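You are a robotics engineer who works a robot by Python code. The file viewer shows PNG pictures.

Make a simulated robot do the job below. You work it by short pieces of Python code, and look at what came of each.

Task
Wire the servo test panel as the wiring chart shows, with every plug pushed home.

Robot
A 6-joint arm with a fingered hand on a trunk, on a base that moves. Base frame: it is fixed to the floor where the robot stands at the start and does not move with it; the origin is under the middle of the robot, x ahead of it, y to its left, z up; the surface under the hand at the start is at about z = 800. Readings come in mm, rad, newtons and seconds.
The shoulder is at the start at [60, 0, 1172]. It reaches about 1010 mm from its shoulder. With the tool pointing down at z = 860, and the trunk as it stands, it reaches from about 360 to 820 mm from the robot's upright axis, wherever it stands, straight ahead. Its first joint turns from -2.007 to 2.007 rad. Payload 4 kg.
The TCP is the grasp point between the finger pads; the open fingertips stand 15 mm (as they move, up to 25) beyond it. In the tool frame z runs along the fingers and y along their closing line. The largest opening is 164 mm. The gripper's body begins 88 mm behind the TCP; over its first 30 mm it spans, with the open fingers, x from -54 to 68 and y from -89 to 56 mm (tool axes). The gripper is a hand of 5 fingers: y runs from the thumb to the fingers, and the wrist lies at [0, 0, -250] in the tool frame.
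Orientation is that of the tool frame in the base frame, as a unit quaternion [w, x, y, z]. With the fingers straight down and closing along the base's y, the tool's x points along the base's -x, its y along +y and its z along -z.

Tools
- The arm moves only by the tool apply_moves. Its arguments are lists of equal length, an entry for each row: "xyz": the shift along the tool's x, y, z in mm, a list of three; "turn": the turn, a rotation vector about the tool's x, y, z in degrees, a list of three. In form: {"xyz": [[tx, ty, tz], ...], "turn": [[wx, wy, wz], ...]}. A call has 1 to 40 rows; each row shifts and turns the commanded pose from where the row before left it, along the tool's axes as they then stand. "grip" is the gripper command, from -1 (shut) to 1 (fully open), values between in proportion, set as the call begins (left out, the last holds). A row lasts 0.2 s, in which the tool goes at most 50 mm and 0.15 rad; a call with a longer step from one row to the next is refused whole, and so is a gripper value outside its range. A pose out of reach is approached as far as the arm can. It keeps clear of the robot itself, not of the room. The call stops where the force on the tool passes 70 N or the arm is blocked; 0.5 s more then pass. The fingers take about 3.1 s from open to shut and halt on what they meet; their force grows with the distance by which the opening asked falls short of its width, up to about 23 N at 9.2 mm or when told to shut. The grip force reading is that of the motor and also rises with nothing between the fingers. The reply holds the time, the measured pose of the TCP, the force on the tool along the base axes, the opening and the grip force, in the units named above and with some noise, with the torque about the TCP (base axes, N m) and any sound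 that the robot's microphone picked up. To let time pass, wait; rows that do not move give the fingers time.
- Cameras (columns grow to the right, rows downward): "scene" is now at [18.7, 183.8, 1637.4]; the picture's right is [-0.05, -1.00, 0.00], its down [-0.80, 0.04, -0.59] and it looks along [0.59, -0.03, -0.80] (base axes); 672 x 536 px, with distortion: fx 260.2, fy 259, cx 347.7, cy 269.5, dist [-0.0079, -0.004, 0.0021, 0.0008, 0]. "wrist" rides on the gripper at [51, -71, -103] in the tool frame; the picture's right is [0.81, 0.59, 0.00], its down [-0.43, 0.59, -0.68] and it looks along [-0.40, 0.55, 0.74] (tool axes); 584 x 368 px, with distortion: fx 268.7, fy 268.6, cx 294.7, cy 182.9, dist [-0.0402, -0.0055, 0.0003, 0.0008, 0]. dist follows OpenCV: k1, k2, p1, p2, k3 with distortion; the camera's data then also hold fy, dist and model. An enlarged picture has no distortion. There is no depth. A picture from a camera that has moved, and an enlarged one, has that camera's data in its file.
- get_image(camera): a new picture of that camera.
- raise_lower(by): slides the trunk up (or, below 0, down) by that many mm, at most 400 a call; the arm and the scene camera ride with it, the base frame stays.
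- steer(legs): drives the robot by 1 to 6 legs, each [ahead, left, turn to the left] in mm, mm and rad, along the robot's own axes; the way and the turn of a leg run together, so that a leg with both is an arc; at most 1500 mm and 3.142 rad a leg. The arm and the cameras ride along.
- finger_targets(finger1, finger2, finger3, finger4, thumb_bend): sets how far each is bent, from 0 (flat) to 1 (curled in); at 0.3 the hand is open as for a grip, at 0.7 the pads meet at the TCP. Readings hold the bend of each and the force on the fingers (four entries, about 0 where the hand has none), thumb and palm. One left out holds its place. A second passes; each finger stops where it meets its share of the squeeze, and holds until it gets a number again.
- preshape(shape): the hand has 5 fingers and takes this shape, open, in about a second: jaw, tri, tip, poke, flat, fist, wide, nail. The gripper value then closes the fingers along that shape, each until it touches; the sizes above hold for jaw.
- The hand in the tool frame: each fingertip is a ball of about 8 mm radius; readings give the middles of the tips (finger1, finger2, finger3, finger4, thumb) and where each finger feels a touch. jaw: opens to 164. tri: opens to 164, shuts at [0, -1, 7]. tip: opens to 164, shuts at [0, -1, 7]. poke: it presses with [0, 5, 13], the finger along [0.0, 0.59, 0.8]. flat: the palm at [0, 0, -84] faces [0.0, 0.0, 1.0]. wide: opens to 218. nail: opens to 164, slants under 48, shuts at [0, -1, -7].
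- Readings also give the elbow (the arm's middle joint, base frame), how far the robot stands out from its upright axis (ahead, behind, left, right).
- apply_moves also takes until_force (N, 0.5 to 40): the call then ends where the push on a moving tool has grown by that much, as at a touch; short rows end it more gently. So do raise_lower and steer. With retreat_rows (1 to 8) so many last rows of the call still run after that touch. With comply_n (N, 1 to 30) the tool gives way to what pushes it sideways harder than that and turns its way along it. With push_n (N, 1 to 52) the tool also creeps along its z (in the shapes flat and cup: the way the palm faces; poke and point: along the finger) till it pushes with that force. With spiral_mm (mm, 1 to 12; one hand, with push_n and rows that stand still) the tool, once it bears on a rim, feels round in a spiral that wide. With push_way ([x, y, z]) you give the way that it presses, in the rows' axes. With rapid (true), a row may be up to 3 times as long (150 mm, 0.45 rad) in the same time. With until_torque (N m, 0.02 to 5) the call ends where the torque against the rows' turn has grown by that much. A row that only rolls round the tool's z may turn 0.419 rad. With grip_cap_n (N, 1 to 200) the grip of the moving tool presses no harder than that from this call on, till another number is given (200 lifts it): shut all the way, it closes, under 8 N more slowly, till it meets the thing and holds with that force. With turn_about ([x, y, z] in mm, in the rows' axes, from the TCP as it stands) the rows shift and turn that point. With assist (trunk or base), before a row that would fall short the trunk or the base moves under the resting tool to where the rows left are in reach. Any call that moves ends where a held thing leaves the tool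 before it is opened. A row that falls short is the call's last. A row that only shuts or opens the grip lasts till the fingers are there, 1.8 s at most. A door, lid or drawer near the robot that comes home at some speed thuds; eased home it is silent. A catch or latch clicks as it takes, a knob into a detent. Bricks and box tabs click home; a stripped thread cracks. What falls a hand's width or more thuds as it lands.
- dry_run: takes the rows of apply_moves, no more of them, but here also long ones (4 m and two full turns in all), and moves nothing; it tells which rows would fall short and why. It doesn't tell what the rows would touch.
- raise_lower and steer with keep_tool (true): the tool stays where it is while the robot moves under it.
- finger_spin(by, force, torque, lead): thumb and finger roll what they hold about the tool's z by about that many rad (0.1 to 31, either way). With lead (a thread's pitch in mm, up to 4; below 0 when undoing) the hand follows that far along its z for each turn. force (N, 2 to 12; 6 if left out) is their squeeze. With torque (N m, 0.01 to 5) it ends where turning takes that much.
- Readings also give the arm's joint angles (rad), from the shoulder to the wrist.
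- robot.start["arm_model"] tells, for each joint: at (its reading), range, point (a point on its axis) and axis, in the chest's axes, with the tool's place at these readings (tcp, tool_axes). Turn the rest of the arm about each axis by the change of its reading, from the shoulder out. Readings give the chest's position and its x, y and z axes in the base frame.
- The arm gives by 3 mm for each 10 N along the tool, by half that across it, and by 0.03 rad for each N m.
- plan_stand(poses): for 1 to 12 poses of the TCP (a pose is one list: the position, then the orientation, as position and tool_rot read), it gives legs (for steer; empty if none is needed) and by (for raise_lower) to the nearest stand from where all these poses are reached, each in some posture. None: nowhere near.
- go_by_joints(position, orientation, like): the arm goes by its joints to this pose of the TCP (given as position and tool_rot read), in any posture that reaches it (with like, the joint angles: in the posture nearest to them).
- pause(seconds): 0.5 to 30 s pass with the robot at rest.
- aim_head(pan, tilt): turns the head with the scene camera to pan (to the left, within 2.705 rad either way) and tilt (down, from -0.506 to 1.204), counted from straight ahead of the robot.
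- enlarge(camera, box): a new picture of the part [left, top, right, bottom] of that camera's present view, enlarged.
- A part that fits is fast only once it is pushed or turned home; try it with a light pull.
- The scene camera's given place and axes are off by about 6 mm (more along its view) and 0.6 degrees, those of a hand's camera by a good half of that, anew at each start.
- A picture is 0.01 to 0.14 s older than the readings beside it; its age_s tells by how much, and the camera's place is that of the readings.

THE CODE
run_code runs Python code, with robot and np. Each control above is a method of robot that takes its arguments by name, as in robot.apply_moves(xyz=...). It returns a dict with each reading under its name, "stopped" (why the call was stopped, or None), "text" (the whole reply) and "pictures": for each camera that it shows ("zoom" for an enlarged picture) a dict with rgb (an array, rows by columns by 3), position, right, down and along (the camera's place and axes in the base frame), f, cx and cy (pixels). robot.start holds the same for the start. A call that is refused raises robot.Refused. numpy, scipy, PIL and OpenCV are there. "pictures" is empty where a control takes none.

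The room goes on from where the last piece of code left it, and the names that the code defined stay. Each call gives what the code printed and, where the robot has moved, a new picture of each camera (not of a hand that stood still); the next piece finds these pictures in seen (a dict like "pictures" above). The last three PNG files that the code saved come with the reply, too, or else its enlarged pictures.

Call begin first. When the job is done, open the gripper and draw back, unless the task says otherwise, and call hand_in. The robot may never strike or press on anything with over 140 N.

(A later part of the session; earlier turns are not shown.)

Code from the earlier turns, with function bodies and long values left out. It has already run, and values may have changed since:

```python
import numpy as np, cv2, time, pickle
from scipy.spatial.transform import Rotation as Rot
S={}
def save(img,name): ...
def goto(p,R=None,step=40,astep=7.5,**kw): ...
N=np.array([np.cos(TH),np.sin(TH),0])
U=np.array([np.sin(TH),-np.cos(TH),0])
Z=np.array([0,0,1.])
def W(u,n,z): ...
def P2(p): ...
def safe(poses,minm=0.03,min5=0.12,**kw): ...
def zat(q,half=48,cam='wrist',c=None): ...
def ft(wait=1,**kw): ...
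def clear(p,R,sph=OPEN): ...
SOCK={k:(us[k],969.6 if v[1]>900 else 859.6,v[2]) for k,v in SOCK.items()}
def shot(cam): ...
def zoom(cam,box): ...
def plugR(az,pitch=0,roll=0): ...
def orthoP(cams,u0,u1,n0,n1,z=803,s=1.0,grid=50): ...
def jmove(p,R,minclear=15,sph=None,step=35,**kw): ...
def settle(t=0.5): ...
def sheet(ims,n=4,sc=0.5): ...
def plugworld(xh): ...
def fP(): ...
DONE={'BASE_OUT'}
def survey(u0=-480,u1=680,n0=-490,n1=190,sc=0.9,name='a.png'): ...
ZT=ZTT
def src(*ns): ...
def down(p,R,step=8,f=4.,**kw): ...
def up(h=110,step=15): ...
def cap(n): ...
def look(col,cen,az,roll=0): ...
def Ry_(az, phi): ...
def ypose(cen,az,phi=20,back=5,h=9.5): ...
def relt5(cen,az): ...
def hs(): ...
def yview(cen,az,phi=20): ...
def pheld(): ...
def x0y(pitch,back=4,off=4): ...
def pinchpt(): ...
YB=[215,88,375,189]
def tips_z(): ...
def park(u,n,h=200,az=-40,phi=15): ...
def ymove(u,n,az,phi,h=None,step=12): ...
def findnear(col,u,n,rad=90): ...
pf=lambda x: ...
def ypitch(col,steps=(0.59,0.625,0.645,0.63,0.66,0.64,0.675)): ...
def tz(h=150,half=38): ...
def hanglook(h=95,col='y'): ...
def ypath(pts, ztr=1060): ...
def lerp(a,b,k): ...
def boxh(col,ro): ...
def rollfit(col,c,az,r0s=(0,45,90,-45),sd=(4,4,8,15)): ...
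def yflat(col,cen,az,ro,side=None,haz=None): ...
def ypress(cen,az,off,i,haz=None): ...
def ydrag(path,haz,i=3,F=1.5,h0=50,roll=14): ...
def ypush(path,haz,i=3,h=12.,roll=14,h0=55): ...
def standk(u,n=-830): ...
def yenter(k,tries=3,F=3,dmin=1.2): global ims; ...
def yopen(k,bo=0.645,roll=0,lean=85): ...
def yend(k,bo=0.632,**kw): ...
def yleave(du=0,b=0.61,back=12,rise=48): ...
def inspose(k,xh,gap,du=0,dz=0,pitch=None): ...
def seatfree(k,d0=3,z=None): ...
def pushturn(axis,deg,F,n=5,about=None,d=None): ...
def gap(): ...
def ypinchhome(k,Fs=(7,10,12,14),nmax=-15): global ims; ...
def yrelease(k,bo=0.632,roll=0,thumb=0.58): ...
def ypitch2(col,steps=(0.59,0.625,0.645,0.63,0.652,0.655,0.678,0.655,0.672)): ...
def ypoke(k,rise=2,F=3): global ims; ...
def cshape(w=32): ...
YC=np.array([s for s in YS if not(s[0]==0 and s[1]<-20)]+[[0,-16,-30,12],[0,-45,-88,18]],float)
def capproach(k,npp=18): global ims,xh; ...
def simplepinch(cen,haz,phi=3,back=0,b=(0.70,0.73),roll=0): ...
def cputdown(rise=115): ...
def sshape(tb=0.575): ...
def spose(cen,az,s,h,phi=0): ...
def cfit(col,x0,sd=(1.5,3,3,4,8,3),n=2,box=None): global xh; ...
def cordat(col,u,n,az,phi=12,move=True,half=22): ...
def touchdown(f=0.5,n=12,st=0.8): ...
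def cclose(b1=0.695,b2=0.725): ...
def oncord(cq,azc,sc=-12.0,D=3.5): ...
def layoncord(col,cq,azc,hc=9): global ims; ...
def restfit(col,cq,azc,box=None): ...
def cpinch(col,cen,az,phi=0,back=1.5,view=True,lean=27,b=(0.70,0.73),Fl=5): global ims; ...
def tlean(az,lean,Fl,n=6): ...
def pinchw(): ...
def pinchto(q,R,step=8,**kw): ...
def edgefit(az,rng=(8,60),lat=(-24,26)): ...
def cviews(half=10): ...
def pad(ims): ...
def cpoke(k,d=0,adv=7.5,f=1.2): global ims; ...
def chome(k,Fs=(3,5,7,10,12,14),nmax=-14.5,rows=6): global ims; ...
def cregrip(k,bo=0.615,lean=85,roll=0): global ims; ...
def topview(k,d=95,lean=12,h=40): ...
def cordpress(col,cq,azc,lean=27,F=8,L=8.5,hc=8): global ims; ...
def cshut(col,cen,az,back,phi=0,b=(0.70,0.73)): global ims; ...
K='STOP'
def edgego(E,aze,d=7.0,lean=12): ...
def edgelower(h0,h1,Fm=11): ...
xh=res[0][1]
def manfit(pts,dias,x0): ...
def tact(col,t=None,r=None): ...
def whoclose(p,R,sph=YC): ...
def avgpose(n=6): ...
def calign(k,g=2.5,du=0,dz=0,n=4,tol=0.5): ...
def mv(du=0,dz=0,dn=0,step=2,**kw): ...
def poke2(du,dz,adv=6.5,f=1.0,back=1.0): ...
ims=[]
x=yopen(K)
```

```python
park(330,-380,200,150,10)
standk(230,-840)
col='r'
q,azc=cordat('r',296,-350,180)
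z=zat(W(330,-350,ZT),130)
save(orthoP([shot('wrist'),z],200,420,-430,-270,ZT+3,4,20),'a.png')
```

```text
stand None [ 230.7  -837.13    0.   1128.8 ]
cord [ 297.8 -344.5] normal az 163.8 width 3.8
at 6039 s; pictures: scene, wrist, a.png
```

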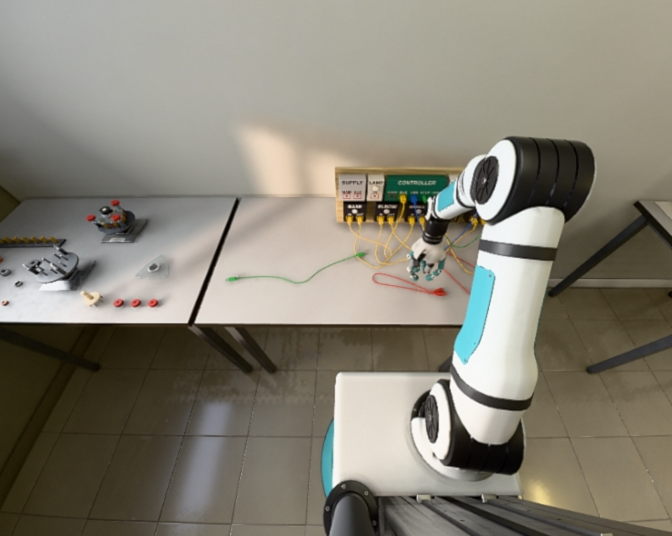

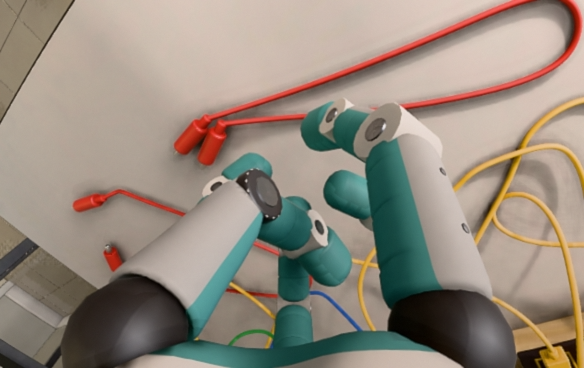

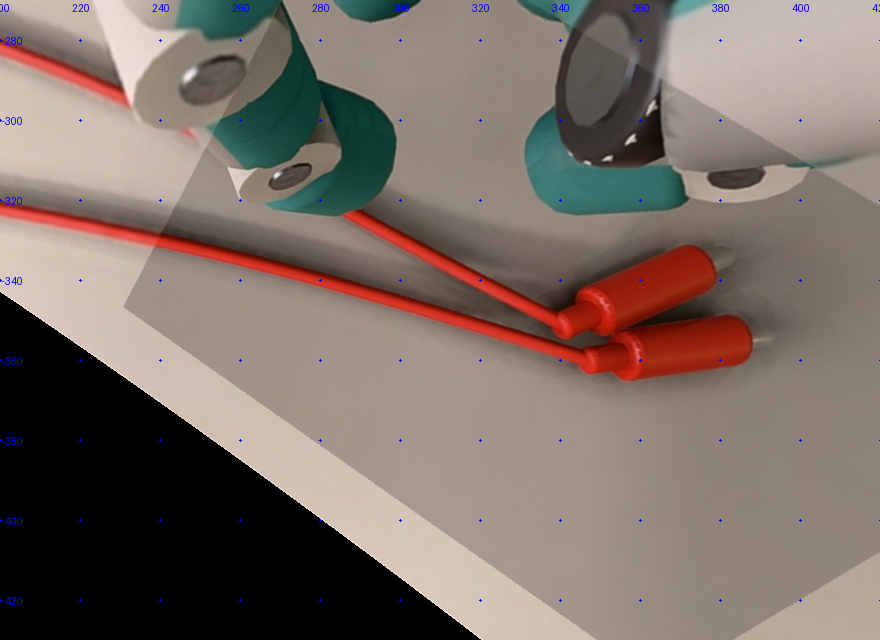

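```python
ydrag([(297.8,-345.0),(290,-385),(275,-415)],175,i=3,F=1.5,h0=60)
p,R=yview(W(320,-380,ZT),180,12); jmove(p+Z*20,R,sph=YC); settle(0.6)
save(orthoP([shot('wrist')],180,440,-470,-270,ZT+3,3,20),'a.png')
```

```text
touch [20.1 30.6 24.  11.7 58.7] [-0.1  0.3  0.1]
at 6053 s; pictures: scene, wrist, a.png
```

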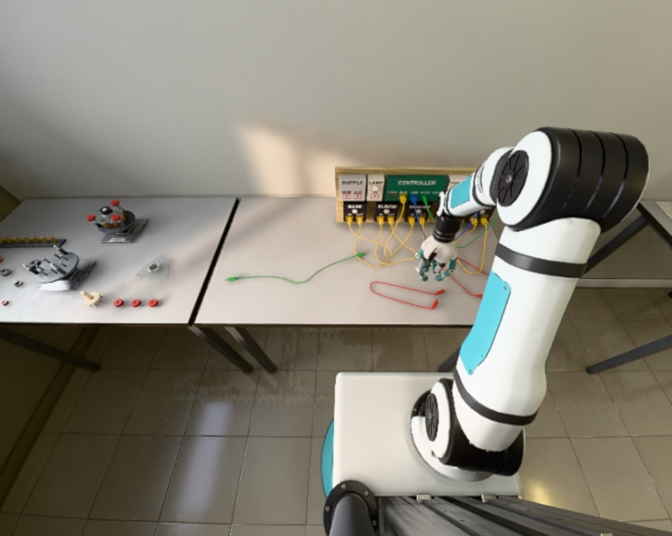

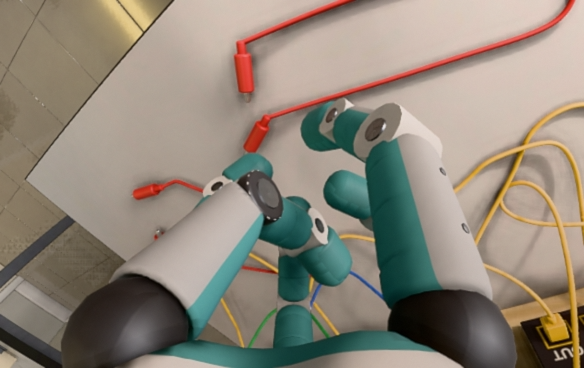

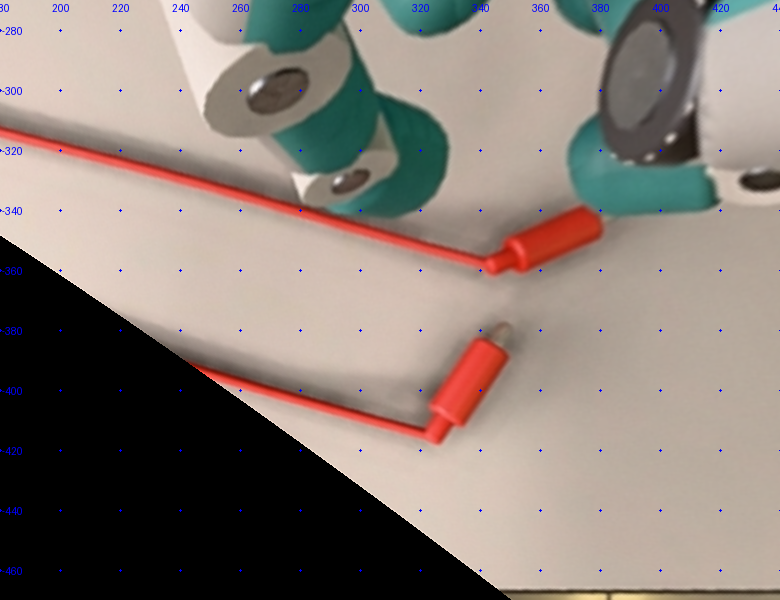

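```python
print(YC.round().tolist())
def knobclear(k,p,R,sph=YC):
    Q=P2(p+sph[:,:3]@R.T); r=sph[:,3]; rad=np.hypot(Q[:,0]-SOCK[k][0],Q[:,2]-SOCK[k][1]-35)
    d=np.hypot(np.maximum(rad-10,0),np.maximum(-46-Q[:,1],0))-r; i=d.argmin(); return round(float(d[i]),1),sph[i].round().tolist()
K='LAMP'
for pt in (25,30,35,40,45):
    x=x0y(pt,6,0); x[:3]+=np.array([0,-2,6.5])-pinchpt(); p,R=inspose(K,x,-8); print(pt,knobclear(K,p,R),np.round(clear(p,R,YC),1))
```

```text
[[20.0, -7.0, 6.0, 9.0], [-20.0, -7.0, 6.0, 9.0], [15.0, 21.0, -8.0, 9.0], [-15.0, 21.0, -8.0, 9.0], [26.0, 36.0, -13.0, 10.0], [-26.0, 36.0, -13.0, 10.0], [33.0, 46.0, -42.0, 11.0], [-33.0, 46.0, -42.0, 11.0], [52.0, -17.0, -42.0, 12.0], [-52.0, -17.0, -42.0, 12.0], [52.0, -70.0, -110.0, 26.0], [0.0, 0.0, -105.0, 56.0], [0.0, 0.0, -190.0, 42.0], [0.0, 0.0, -250.0, 58.0], [0.0, -16.0, -30.0, 12.0], [0.0, -45.0, -88.0, 18.0]]
25 (0.7, [0.0, -16.0, -30.0, 12.0]) -7.3
30 (4.1, [0.0, -16.0, -30.0, 12.0]) -7.1
35 (7.5, [0.0, -16.0, -30.0, 12.0]) -6.8
40 (10.7, [0.0, -16.0, -30.0, 12.0]) -6.5
45 (13.9, [0.0, -16.0, -30.0, 12.0]) -6.2
at 6053 s; pictures: none, as the robot has not moved
```

```python
def cfirm(col):
    if min(S['r']['finger forces'][0],S['r']['finger forces'][3])>5.8: return
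    goto(S['p']-Z*max(0,pinchw()[2]-ZT-13.5),step=2); settle(0.5); touchdown(0.6,10,0.6)
    ft(finger1=0.73,finger4=0.73,wait=0.6); up(9,3); print('firm',hs(),gap())
    ims.append(cfit(col,xh,sd=(1.5,2,2,4,6,3),box=YB))
park(336,-400,150,-90,10)
standk(370,-850)
ims=[]; ok=cpinch(col,W(336,-397,ZT+6.5),-35,back=2.5,lean=0); print(ok)
if ok: cfirm(col)
sheet(ims,2,1)
```

```text
stand None [ 370.63 -852.52   -0.   1128.5 ]
table pose [ 334.6 -398.4  -34.2] 9.9 [ 334.9 -398.   -34.     0.2] -46.0
down [[-1.9, -15.4, 9.1], [-4.3, 15.4, 10.0]] [0.5, 0.1, 0.0, 0.9, 0.0, 0.1] [ 0.1  1.4 -0.4]
shut [[-3.8, -13.4, 9.3], [-3.1, 12.0, 10.9]] [-0.8  4.8  0. ] [6.1, 0.0, 0.0, 3.4, 0.0, 0.0] 25.4
shut [[-3.5, -13.6, 9.1], [-5.8, 9.2, 11.4]] [-0.2  6.  -0.3] [10.9, 0.0, 0.0, 6.3, 0.0, 0.1] 22.8
xh [ 1.4 -5.8 11.3  8.8  0.6 -0. ] -25.1 [[-4.2, -11.9, 2.9], [-27.7, -9.4, 18.1], [-22.6, 19.2, 18.6], [-3.0, 11.0, 5.2], [-33.2, 6.7, 51.8]]
b[0.65, 0.68, 0.68, 0.7, 1.0] f[4.3, 0.1, 0.1, 4.1, 0.0] tips[[15.2, -2.5, 8.3], [15.0, 19.9, -7.1], [-14.1, 19.3, -7.6], [-8.1, -1.4, 5.6], [-0.1, 28.0, -41.5]] touch[[-6.2, -0.4, 2.6], None, None, [5.1, -0.9, 3.9], None] 23.3
xh [ 2.8 -6.8 12.2  1.9  1.  -0. ] -16.5 [[-4.8, -12.2, 3.8], [-27.4, -11.3, 18.8], [-25.9, 17.8, 19.3], [-5.1, 11.1, 6.5], [-35.6, 4.1, 53.0]]
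True
firm b[0.66, 0.68, 0.68, 0.72, 1.0] f[6.3, 0.0, 0.0, 7.4, 0.0] tips[[14.6, -2.3, 7.7], [15.0, 19.9, -7.1], [-14.1, 19.3, -7.6], [-4.5, -4.9, 3.4], [0.1, 28.2, -41.0]] touch[[-5.3, -0.8, 2.4], None, None, [3.2, 1.1, 6.8], None] 19.1
xh [  4.5  -6.6  13.9 -15.1   7.3   0. ] -3.4 [[-2.3, -11.1, 5.6], [-25.3, -17.7, 17.5], [-32.3, 10.5, 18.0], [-5.3, 7.9, 10.2], [-41.3, -6.6, 50.0]]
at 6083 s; pictures: scene, wrist, a.png
```

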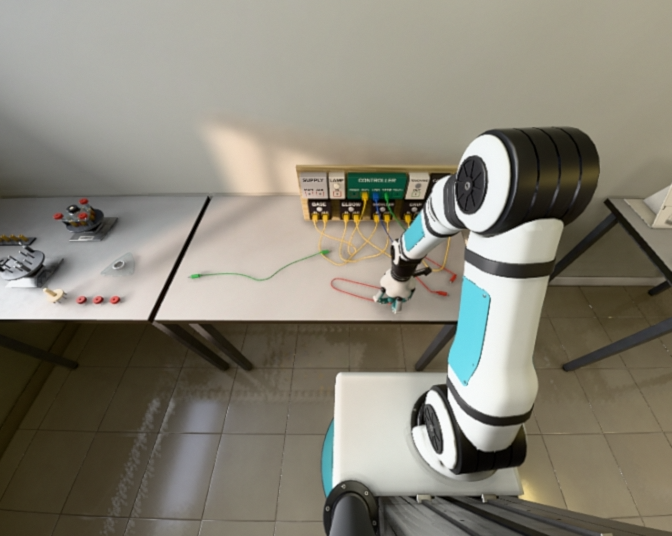

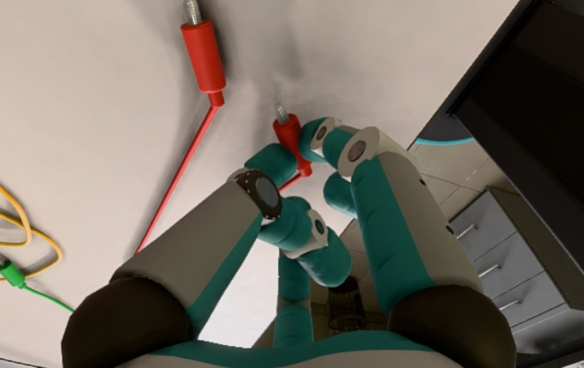

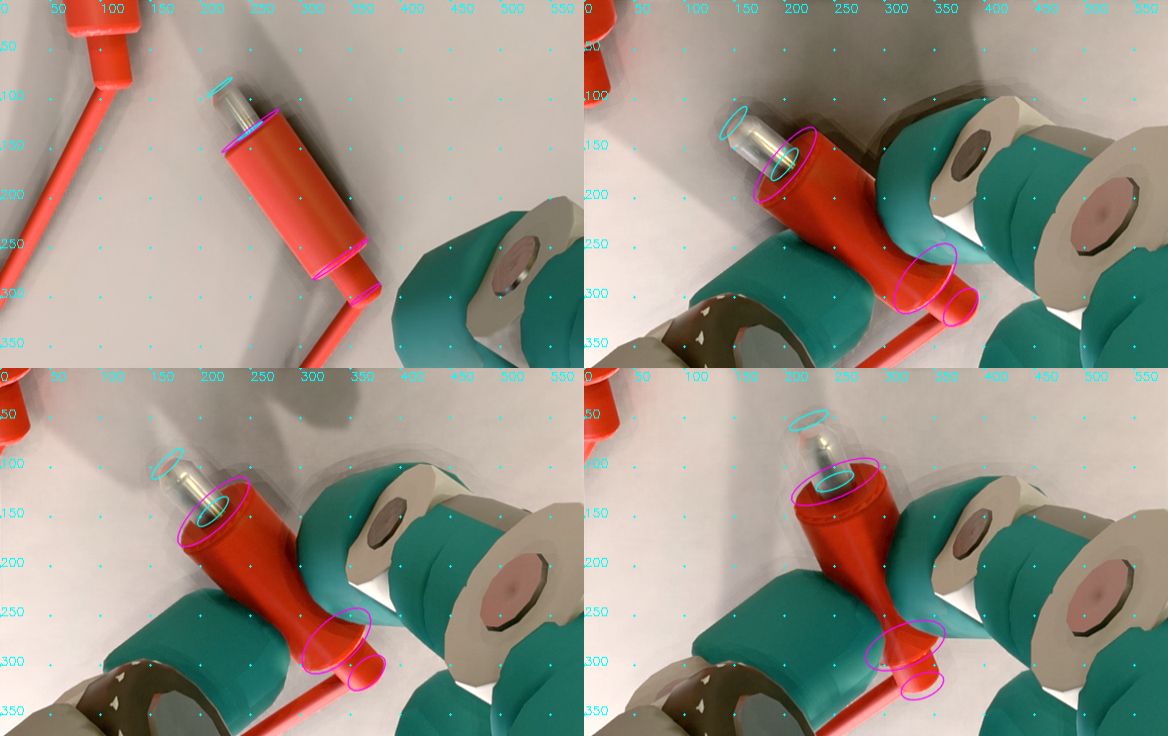

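```python
cputdown(rise=70)
def cpinch2(col,cen,az,back=2.5,view=True,b=(0.70,0.73),pre=0.676):
    global ims
    S['holding']=True; S['deep']=False; cap(200)
    if view:
        p,R=yview(cen,az,18); jmove(p,R,sph=YC,minclear=8); settle(0.8); cen,az=look(col,cen,az); ims.append(S['ov']); S['last']=(cen,az)
    p,R=ypose(cen,az,0,back,h=9); safe([(p+Z*35,R)]); down(p+Z*12,R); settle(0.5)
    ft(finger1=0.664,finger4=0.664,wait=0.5)
    for i in range(2):
        t=np.array(relt5(cen,az)); e=(t[0]+t[3])/2; a,l,_=plugR(az).T
        rl=np.arctan2(t[3,2]-t[0,2],t[3,1]-t[0,1]); yw=np.arctan2(t[3,0]-t[0,0],t[3,1]-t[0,1])
        Rn=Rot.from_rotvec(-a*rl+Z*yw*0.7).as_matrix()@S['R']; q=pinchw()-l*e[1]-a*(e[0]+back+1.5)*0.7+Z*((17,14)[i]-e[2])
        pinchto(q,Rn,step=3); settle(0.5)
    ft(finger1=pre,finger4=pre,wait=0.5); print('pre',relt5(cen,az)[::3])
    goto(S['p']-Z*2.5,step=1.2); settle(0.5)
    touchdown(0.5,10,0.7); print('down',relt5(cen,az)[::3],S['r']['finger forces'],fP())
    if max(tips_z()[[0,3]])>12 or max(S['r']['finger forces'][1:3])>0.8: raise Exception('not on table')
    if fP()[1]>1.2: goto(S['p']+Z*0.4); settle(0.5)
    for x in b:
        ft(finger1=x,finger4=x,wait=0.5); print('shut',relt5(cen,az)[::3],fP(),S['r']['finger forces'],gap())
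    up(9,3); settle(); print(hs(),gap())
    if not pheld(): return False
    ims.append(cfit(col,x0y(2,back+2.5,3.5),sd=(1.5,2,2,4,6,3),box=YB)); return True
ft(finger1=0.645,finger4=0.645,wait=0.5); print(hs())
cen,az=findnear('r',335,-398,30); print(P2(cen),az)
```

```text
b[0.64, 0.68, 0.68, 0.64, 1.0] f[0.0, 0.1, 0.0, 0.0, 0.0] tips[[19.7, -6.4, 7.2], [15.0, 19.9, -7.1], [-14.1, 19.3, -7.6], [-20.1, -6.4, 5.6], [-0.3, 28.0, -40.1]] touch[None, None, None, None, None]
[(338.3, -408.9, -81.0, 11.3)]
[ 338.3 -408.9  806.2] -81.0
at 6091 s; pictures: scene, wrist, 7394_zoom.png
```

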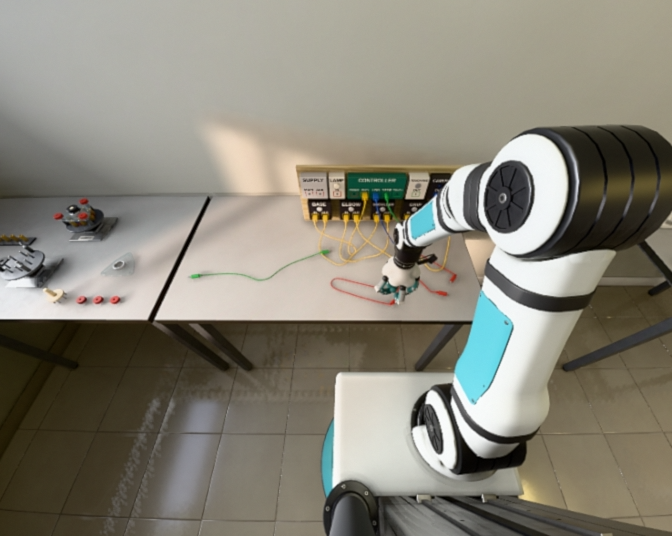

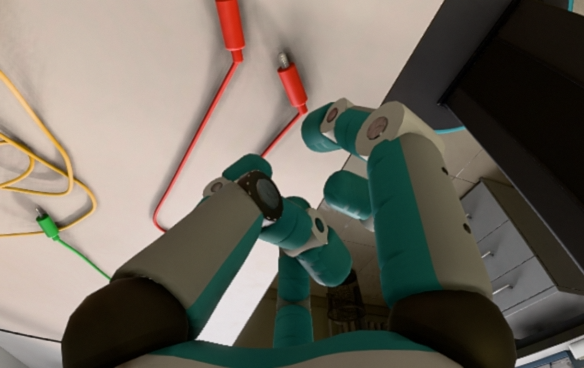

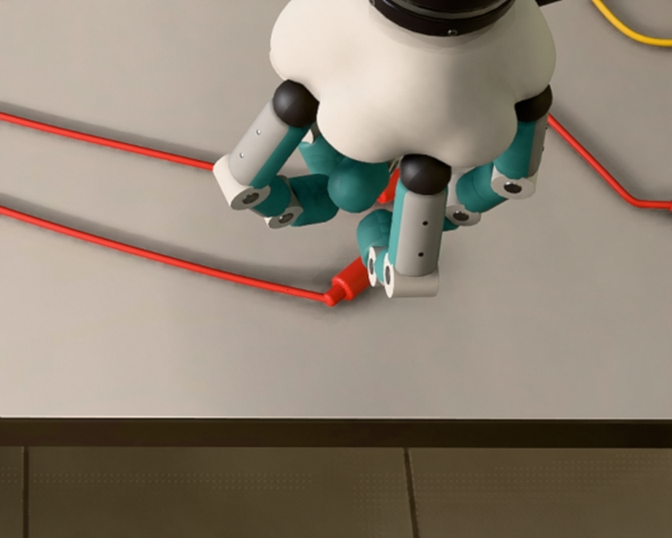

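```python
ims=[]; ok=cpinch2('r',W(342,-403,ZT+6.5),-45); print(ok); sheet(ims,2,1)
```

```text
table pose [ 337.5 -399.   -49.9] 7.7 [ 337.7 -398.6  -49.7   -0.1] -47.8
pre [[-5.0, -14.9, 14.2], [-4.4, 12.2, 13.6]]
down [[-4.0, -14.1, 10.5], [-2.7, 13.3, 10.6]] [0.3, 0.1, 0.0, 2.4, 0.1, 0.1] [-0.3  1.2  0. ]
shut [[-5.6, -10.7, 9.1], [-4.4, 11.1, 8.8]] [ 1.   7.8 -0.5] [9.7, 0.0, 0.0, 9.1, 0.1, 0.1] 21.8
shut [[-4.2, -11.4, 9.5], [-2.9, 12.0, 10.1]] [1.6 5.8 0.6] [7.0, 0.0, 0.1, 5.4, 0.0, 0.1] 23.4
b[0.67, 0.68, 0.68, 0.68, 1.0] f[3.7, 0.0, 0.1, 4.2, 0.0] tips[[11.8, -1.4, 8.8], [15.0, 19.9, -7.1], [-14.1, 19.3, -7.6], [-12.1, -2.4, 6.5], [0.2, 28.1, -39.9]] touch[[-5.6, 0.3, 1.3], None, None, [6.0, -0.3, 1.6], None] 23.9
xh [-0.2 -6.2 12.1  2.5  4.2 -0. ] -23.7 [[-5.5, -11.8, 3.0], [-28.0, -14.0, 17.3], [-26.2, 15.1, 17.8], [-3.7, 12.1, 5.3], [-38.0, 1.3, 49.4]]
True
at 6111 s; pictures: scene, wrist, a.png
```

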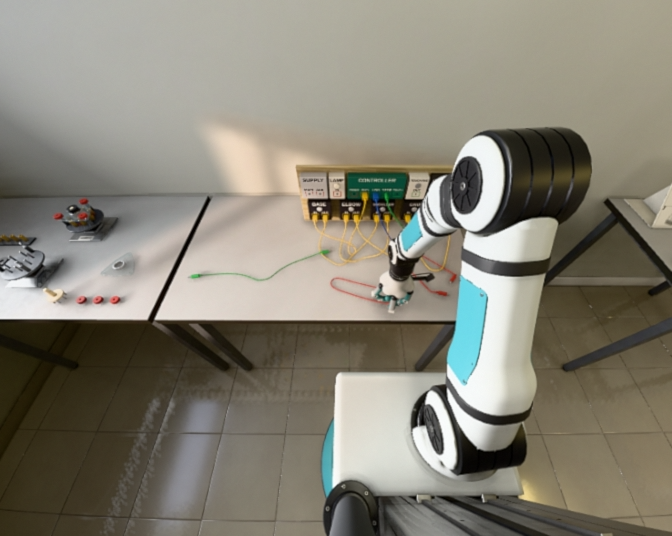

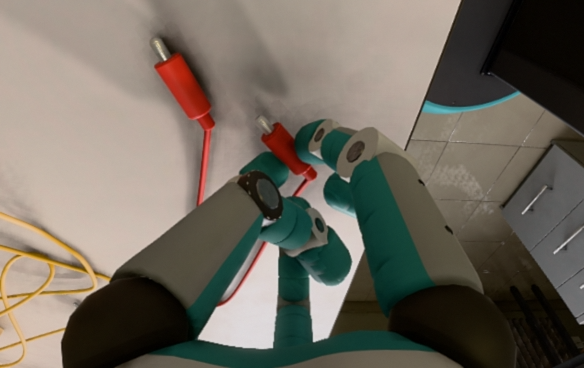

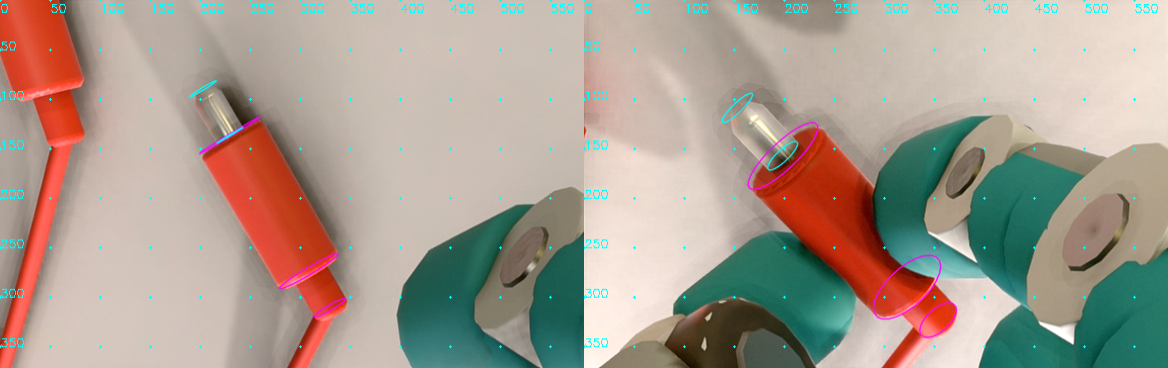

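```python
for (u,n,az,ln) in [(335,-412,-90,6),(330,-428,-135,12),(322,-445,-180,18)]:
    r=pinchto(W(u,n,ZT+26),Ry_(az,ln),step=6); settle(0.5); print(r['stopped'],P2(pinchw()).round(),fP(),S['r']['finger forces'],gap())
    if not pheld(): raise Exception('lost')
E,aze=edgefit(180); ims=[S['ov'],cfit(col,xh,sd=(1.5,2,2,4,6,3),box=YB)]; sheet(ims,2,1)
```

```text
None [ 335. -412.  826.] [0.3 0.2 0.2] [3.7, 0.0, 0.0, 4.1, 0.0, 0.0] 23.9
None [ 330. -430.  826.] [-0.1 -0.   0.1] [3.6, 0.1, 0.1, 4.1, 0.1, 0.1] 23.9
None [ 322. -442.  826.] [-0.  -0.1  0.1] [3.7, 0.0, 0.1, 4.1, 0.0, 0.0] 23.6
edge [ 322.3 -467.8  799.7] az 179.6 15 25
xh [-0.4 -5.5 12.6  0.8  1.1 -0. ] -26.9 [[-4.3, -12.2, 3.8], [-26.0, -15.1, 19.3], [-24.9, 14.0, 19.8], [-4.6, 11.4, 5.7], [-34.4, 0.3, 52.2]]
at 6123 s; pictures: scene, wrist, a.png
```

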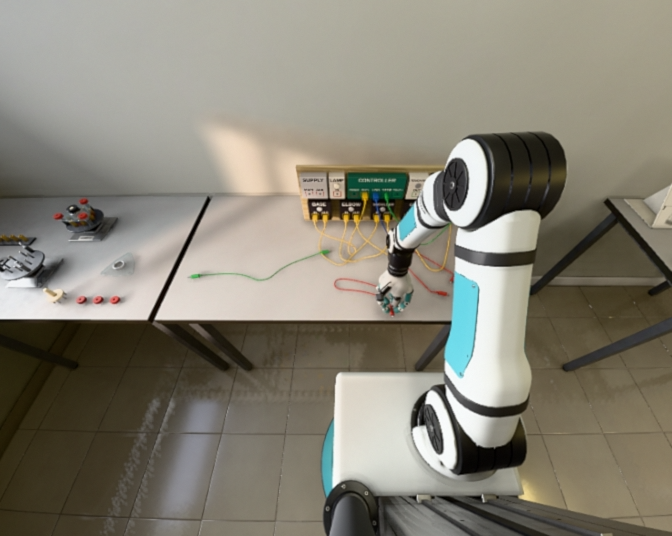

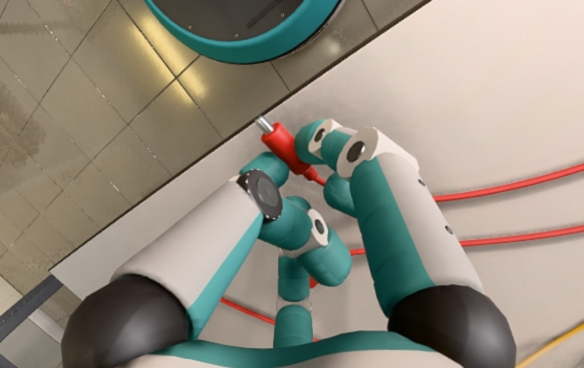

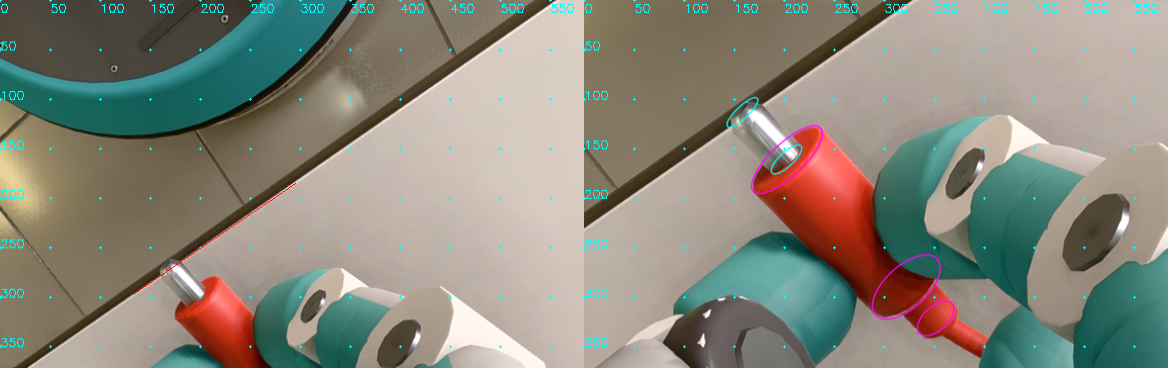

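```python
def edgelower2(nmax=12,Fm=11,hmin=4.0):
    E,a,q,R=S['ep']; g0=gap(); Fp=0
    for k in range(nmax):
        r=goto(S['p']-Z*0.9); settle(0.5); hh=pinchw()[2]-ZT; F=fP()[1]
        print(round((pinchw()-E)@a,1),round(hh,1),fP(),S['r']['finger forces'][:4],gap())
        if F>Fm or hh<hmin or not pheld(): break
        if gap()<19.5 and F<Fp-1: print('deep'); break
        Fp=max(Fp,F)
edgego(E,aze,d=7.0,lean=14); edgelower2(7)
ims=[zoom('wrist',YB)['rgb']]; sheet(ims,1,1); print(hs())
```

```text
at 8.3 12.6 [-0.  -0.1 -0.2] 23.6
8.0 12.3 [ 0.1 -0.2  0.2] [3.7, 0.1, 0.0, 4.1] 23.6
9.1 12.0 [-0.4  0.8 -0.1] [4.1, 0.1, 0.1, 4.2] 23.6
9.4 11.6 [-0.1  1.5 -1. ] [4.4, 0.1, 0.0, 4.3] 23.6
8.6 10.8 [-0.5  1.9 -1.1] [4.7, 0.1, 0.0, 4.6] 23.6
9.4 9.7 [-0.9  3.1 -1. ] [5.2, 0.1, 0.0, 4.8] 22.9
7.8 8.9 [-0.4  4.5 -0.6] [5.9, 0.0, 0.1, 5.4] 23.4
7.2 9.1 [-0.4  5.  -1.8] [6.2, 0.0, 0.1, 5.5] 23.5
b[0.68, 0.68, 0.68, 0.68, 1.0] f[6.2, 0.0, 0.1, 5.5, 0.0] tips[[11.3, -1.0, 6.9], [15.0, 19.9, -7.1], [-14.1, 19.3, -7.6], [-12.2, -0.7, 7.0], [0.3, 28.3, -39.9]] touch[[-5.6, 0.1, 1.0], None, None, [4.9, -0.1, -0.2], None]
at 6135 s; pictures: scene, wrist, a.png
```

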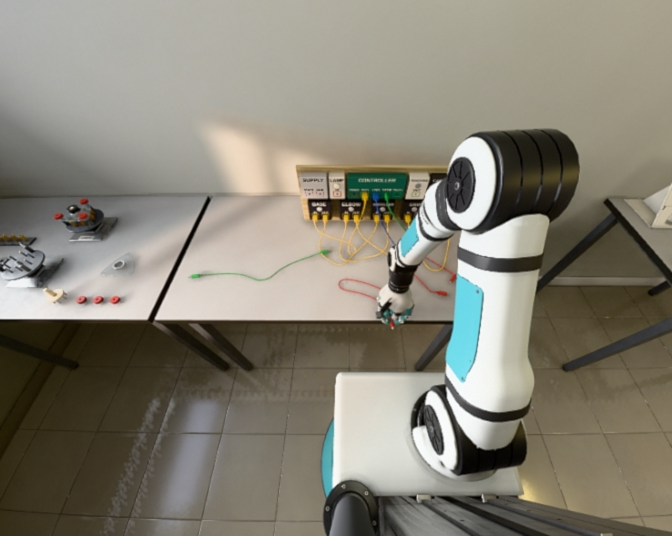

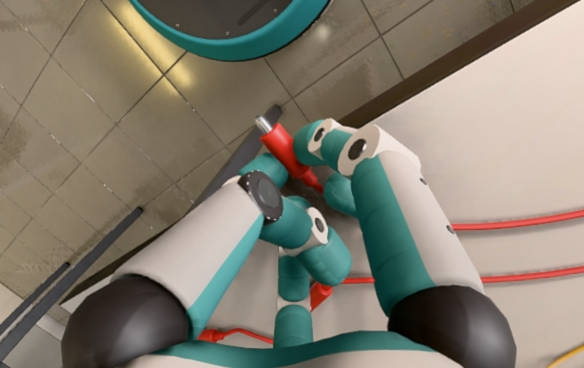

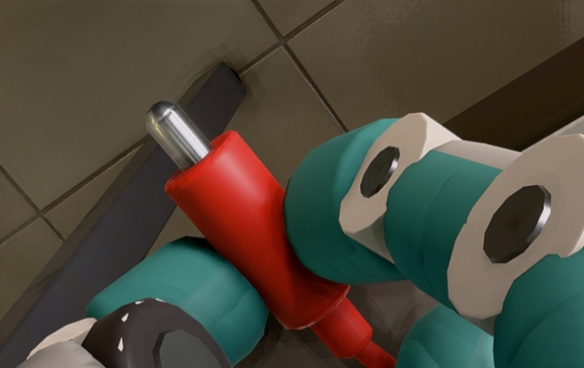

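```python
ims=[]
edgelower2(2); ims.append(zoom('wrist',YB)['rgb']); print(hs())
if gap()>20:
    edgelower2(2); ims.append(zoom('wrist',YB)['rgb']); print(hs())
sheet(ims,2,1)
```

```text
7.4 8.9 [-0.5  5.6 -1.4] [6.3, 0.1, 0.1, 5.6] 23.5
7.9 8.7 [-0.8  6.4 -1.5] [7.1, 0.0, 0.0, 5.9] 23.8
b[0.69, 0.68, 0.68, 0.68, 1.0] f[7.1, 0.0, 0.0, 5.9, 0.0] tips[[11.6, -2.0, 6.5], [15.0, 19.9, -7.1], [-14.1, 19.3, -7.6], [-12.2, -0.7, 7.0], [0.0, 28.7, -40.5]] touch[[-5.4, 1.4, 1.3], None, None, [5.6, -0.7, -0.3], None]
8.2 8.1 [-0.5  6.7 -1.9] [7.2, 0.0, 0.1, 5.8] 23.8
8.5 6.9 [-0.1  0.9 -0.8] [3.7, 0.0, 0.1, 4.4] 18.5
deep
b[0.71, 0.68, 0.68, 0.69, 1.0] f[3.7, 0.0, 0.1, 4.4, 0.0] tips[[7.9, -0.8, 3.2], [15.0, 19.9, -7.1], [-14.1, 19.3, -7.6], [-10.6, -0.7, 5.4], [0.3, 28.5, -39.3]] touch[[-2.2, -0.2, 1.1], None, None, [1.7, 0.5, 1.3], None]
at 6139 s; pictures: scene, wrist, a.png
```

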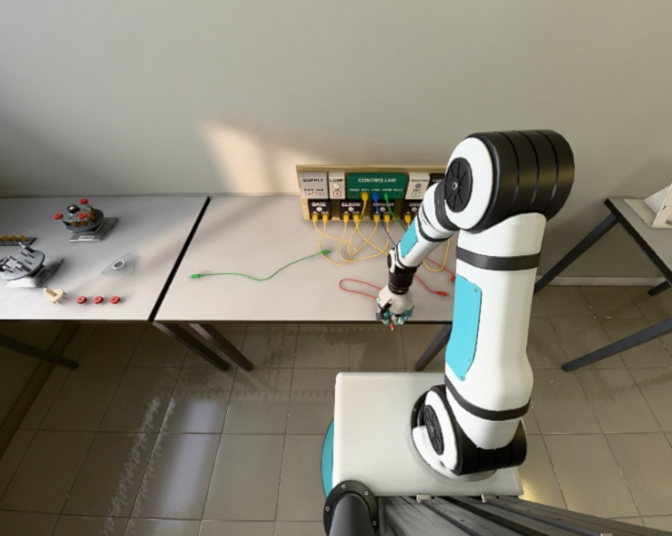

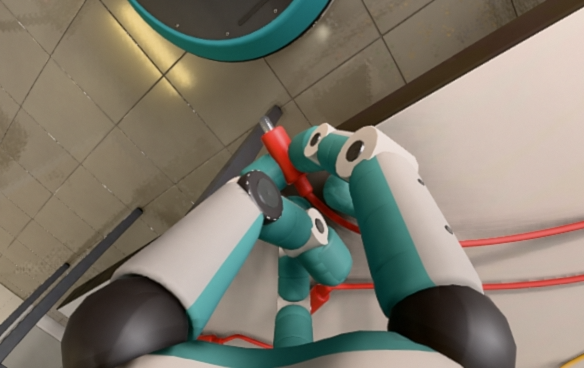

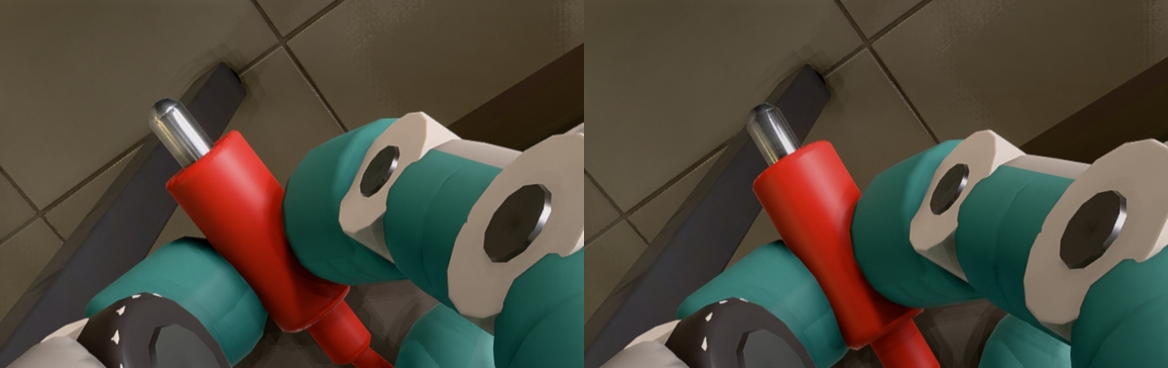

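```python
S['deep']=True
ims=[cfit(col,x0y(33,5,0.5),sd=(1.5,2,2,4,8,3),box=YB,n=2)]; sheet(ims,1,1)
```

```text
xh [-1.3 -6.1  7.7  1.9 32.7 -0. ] -27.7 [[-7.2, -9.0, 0.9], [-30.4, -15.4, -1.6], [-29.2, 13.7, -0.9], [-5.5, 9.4, -1.0], [-54.5, 0.1, 20.9]]
at 6140 s; pictures: a.png
```

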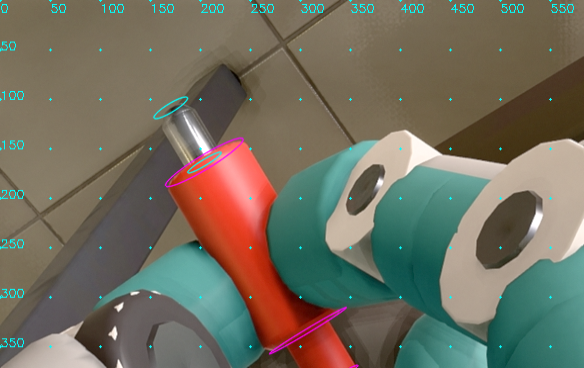

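```python
r=mv(dz=-1.5,step=0.8,until_force=3); print(fP(),tips_z().round(1),S['r']['finger forces'],gap())
ims=[cfit(col,xh,sd=(1.5,2,2,4,8,3),box=YB,n=2)]
ft(finger1=0.73,finger4=0.73,wait=0.6); print(hs(),gap(),fP())
a=S['ep'][1]
goto(S['p']+Z*6,step=1.5); goto(S['p']+Z*24,step=4); goto(S['p']-a*45+Z*10,step=6); settle(0.5); print(hs(),gap(),fP())
ims.append(cfit(col,xh,sd=(1.5,2,2,5,8,3),box=YB,n=2)); sheet(ims,2,1)
```

```text
[-0.3  2.3 -1.9] [ 6.  11.2 11.7  3.8 42. ] [4.1, 0.0, 0.1, 5.4, 0.0, 0.0] 18.5
xh [-1.4 -6.3  7.9  1.1 33.3 -0. ] -27.4 [[-7.3, -9.1, 0.9], [-30.4, -15.8, -1.8], [-29.6, 13.3, -1.1], [-5.9, 9.3, -1.0], [-55.4, -0.2, 22.0]]
b[0.7, 0.68, 0.68, 0.67, 1.0] f[7.2, 0.1, 0.1, 5.4, 0.0] tips[[7.1, -1.7, 5.9], [15.0, 19.9, -7.1], [-14.3, 18.4, -6.7], [-9.8, -7.5, 8.7], [-0.1, 28.0, -40.9]] touch[[-3.0, -1.6, 1.9], None, None, [1.3, 0.5, -1.2], None] 16.9 [-0.7  2.  -1. ]
b[0.71, 0.68, 0.67, 0.67, 1.0] f[5.4, 0.0, 0.0, 4.7, 0.0] tips[[7.0, 0.5, 6.0], [15.0, 19.9, -7.1], [-14.3, 18.4, -6.7], [-10.0, -8.0, 8.7], [-0.1, 28.0, -40.9]] touch[[-3.1, -2.7, 2.2], None, None, [3.4, 1.2, -1.0], None] 17.0 [-0.3 -0.1  0.1]
xh [  1.2  -8.8  10.6 -24.1  41.8  -0. ] -15.8 [[-6.7, -9.4, -2.8], [-24.6, -26.2, -6.0], [-35.4, 1.2, -5.3], [-6.3, 9.5, 0.9], [-56.9, -24.1, 13.8]]
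at 6149 s; pictures: scene, wrist, a.png
```

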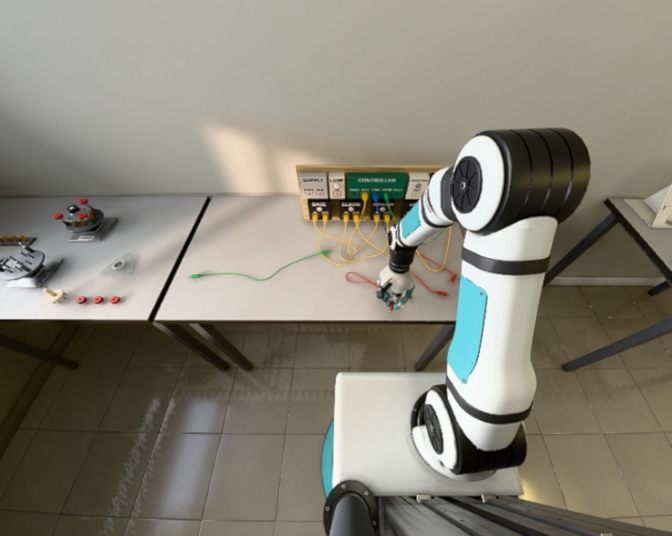

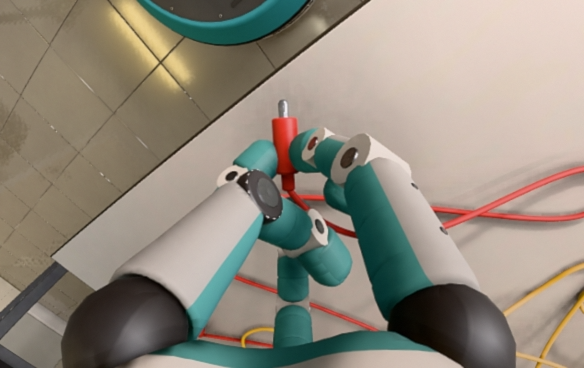

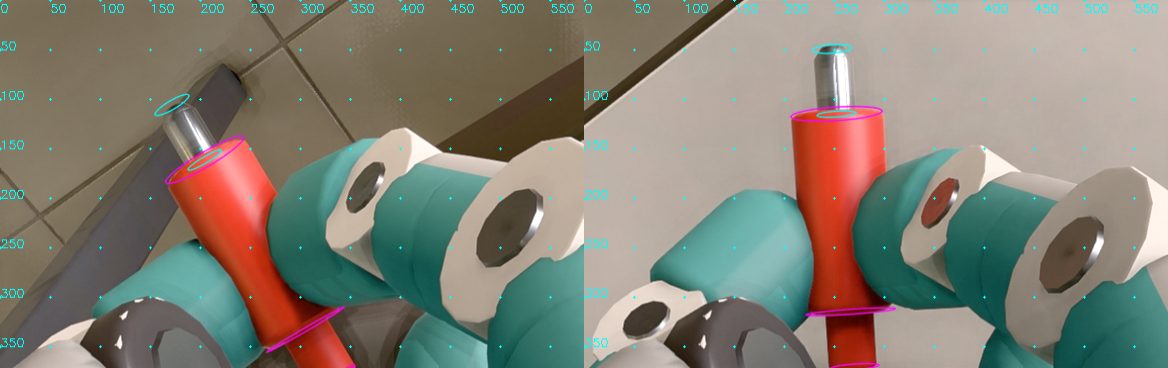

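```python
def unload(f=1.2,n=8):
    for i in range(n):
        if fP()[1]<f: break
        goto(S['p']+Z*np.clip((fP()[1]-0.7)*0.35,0.3,1.5)); settle(0.5)
import inspect
def cpinch2(col,cen,az,back=2.5,view=True,pre=0.676):
    global ims
    S['holding']=True; S['deep']=False; cap(200)
    if view:
        p,R=yview(cen,az,18); jmove(p,R,sph=YC,minclear=8); settle(0.8); cen,az=look(col,cen,az); ims.append(S['ov']); S['last']=(cen,az)
    p,R=ypose(cen,az,0,back,h=9); safe([(p+Z*35,R)]); down(p+Z*12,R); settle(0.5)
    ft(finger1=0.664,finger4=0.664,wait=0.5)
    for i in range(2):
        t=np.array(relt5(cen,az)); e=(t[0]+t[3])/2; a,l,_=plugR(az).T
        rl=np.arctan2(t[3,2]-t[0,2],t[3,1]-t[0,1]); yw=np.arctan2(t[3,0]-t[0,0],t[3,1]-t[0,1])
        Rn=Rot.from_rotvec(-a*rl*0.7+Z*yw*0.5).as_matrix()@S['R']; q=pinchw()-l*e[1]*(1,0.6)[i]-a*(e[0]+back+1.5)*0.7+Z*((17,14)[i]-e[2])
        pinchto(q,Rn,step=3); settle(0.5)
    ft(finger1=pre,finger4=pre,wait=0.5); print('pre',relt5(cen,az)[::3])
    goto(S['p']-Z*2.5,step=1.2); settle(0.5)
    touchdown(0.5,10,0.7); print('down',relt5(cen,az)[::3],S['r']['finger forces'],fP())
    if max(tips_z()[[0,3]])>12 or max(S['r']['finger forces'][1:3])>0.8: raise Exception('not on table')
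    if fP()[1]>1.2: goto(S['p']+Z*0.4); settle(0.5)
    ft(finger1=0.70,finger4=0.70,wait=0.5); print('shut',relt5(cen,az)[::3],fP(),S['r']['finger forces'],gap())
    unload(1.8); print('unloaded',fP(),S['r']['finger forces'],gap())
    if min(S['r']['finger forces'][0],S['r']['finger forces'][3])<5.5:
        ft(finger1=0.73,finger4=0.73,wait=0.5); print('shut',relt5(cen,az)[::3],fP(),S['r']['finger forces'],gap())
    up(9,3); settle(); print(hs(),gap())
    if not pheld(): return False
    ims.append(cfit(col,x0y(2,back+2.5,3.5),sd=(1.5,2,2,4,6,3),box=YB)); return True
c_,Rm_=plugworld(xh); print(P2(c_),np.degrees(np.arctan2(-Rm_[:,0]@U,Rm_[:,0]@N)),np.degrees(np.arcsin(Rm_[2,0])))
pinchto(W(315,-415,ZT+30),Ry_(175,24),step=6); settle(0.5)
r=goto(S['p']-Z*24,step=2,until_force=1.5); settle(0.5); print(r['stopped'],tips_z().round(1),fP(),S['r']['finger forces'])
r=goto(S['p']-Z*8,step=1,until_force=2.5); settle(0.5); print(r['stopped'],tips_z().round(1),fP(),S['r']['finger forces'])
save(zoom('wrist',YB)['rgb'],'a.png')
```

```text
[ 321.477 -438.48   840.205] 152.07396745719558 -25.325712935507145
stopped in row 12: the force on the tool changed by as much as was asked; the commanded pose now lies on the row's line, as far along as the tool got [14.3 14.4 14.7 12.  41.9] [ 0.  -0.2 -0.1] [8.2, 0.0, 0.0, 6.9, 0.0, 0.1]
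stopped in row 3: the force on the tool changed by as much as was asked; the commanded pose now lies on the row's line, as far along as the tool got [12.7 13.3 13.6 13.5 40.8] [-0.1  0.2 -0.3] [4.8, 0.0, 0.0, 4.1, 0.1, 0.1]
at 6157 s; pictures: scene, wrist, a.png
```

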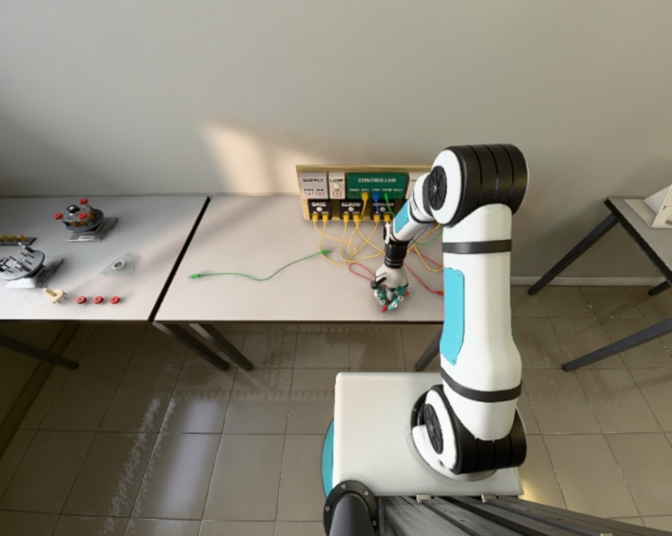

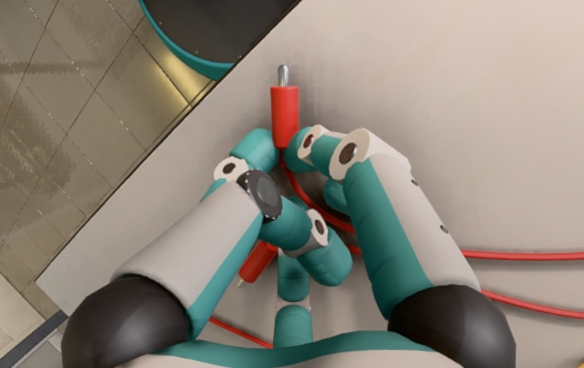

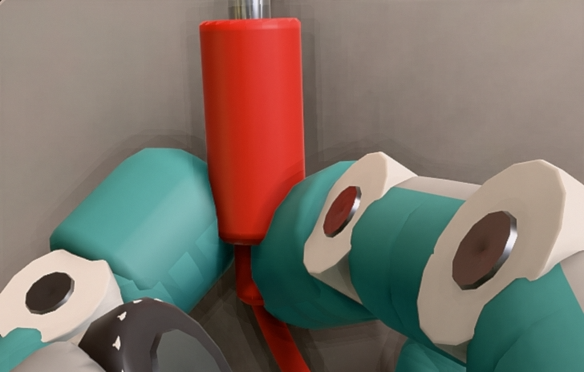

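```python
c0=pinchw()
ft(finger1=0.68,finger4=0.665,wait=0.5); ft(finger1=0.645,finger4=0.645,wait=0.8); print(hs()); up(70)
cshape(32) if False else None
cen=np.r_[(c0+plugR(150)[:,0]*15)[:2],ZT+6.5]
p,R=yview(cen,150,18); jmove(p,R,sph=YC,minclear=8); settle(0.8)
cen,az=look('r',cen,150); print(P2(cen),az); sheet([S['ov']],1,1)
```

```text
b[0.64, 0.68, 0.68, 0.64, 1.0] f[0.0, 0.0, 0.1, 0.1, 0.1] tips[[19.0, -6.1, 5.9], [15.0, 19.9, -7.1], [-14.3, 18.4, -6.7], [-18.4, -5.9, 6.1], [0.0, 28.8, -41.1]] touch[None, None, None, None, None]
table pose [ 317.8 -431.   179.4] 33.7 [ 317.7 -431.3  179.5    0.1] -41.0
[ 317.653 -431.256  806.201] 179.50154518425097
at 6167 s; pictures: scene, wrist, a.png
```

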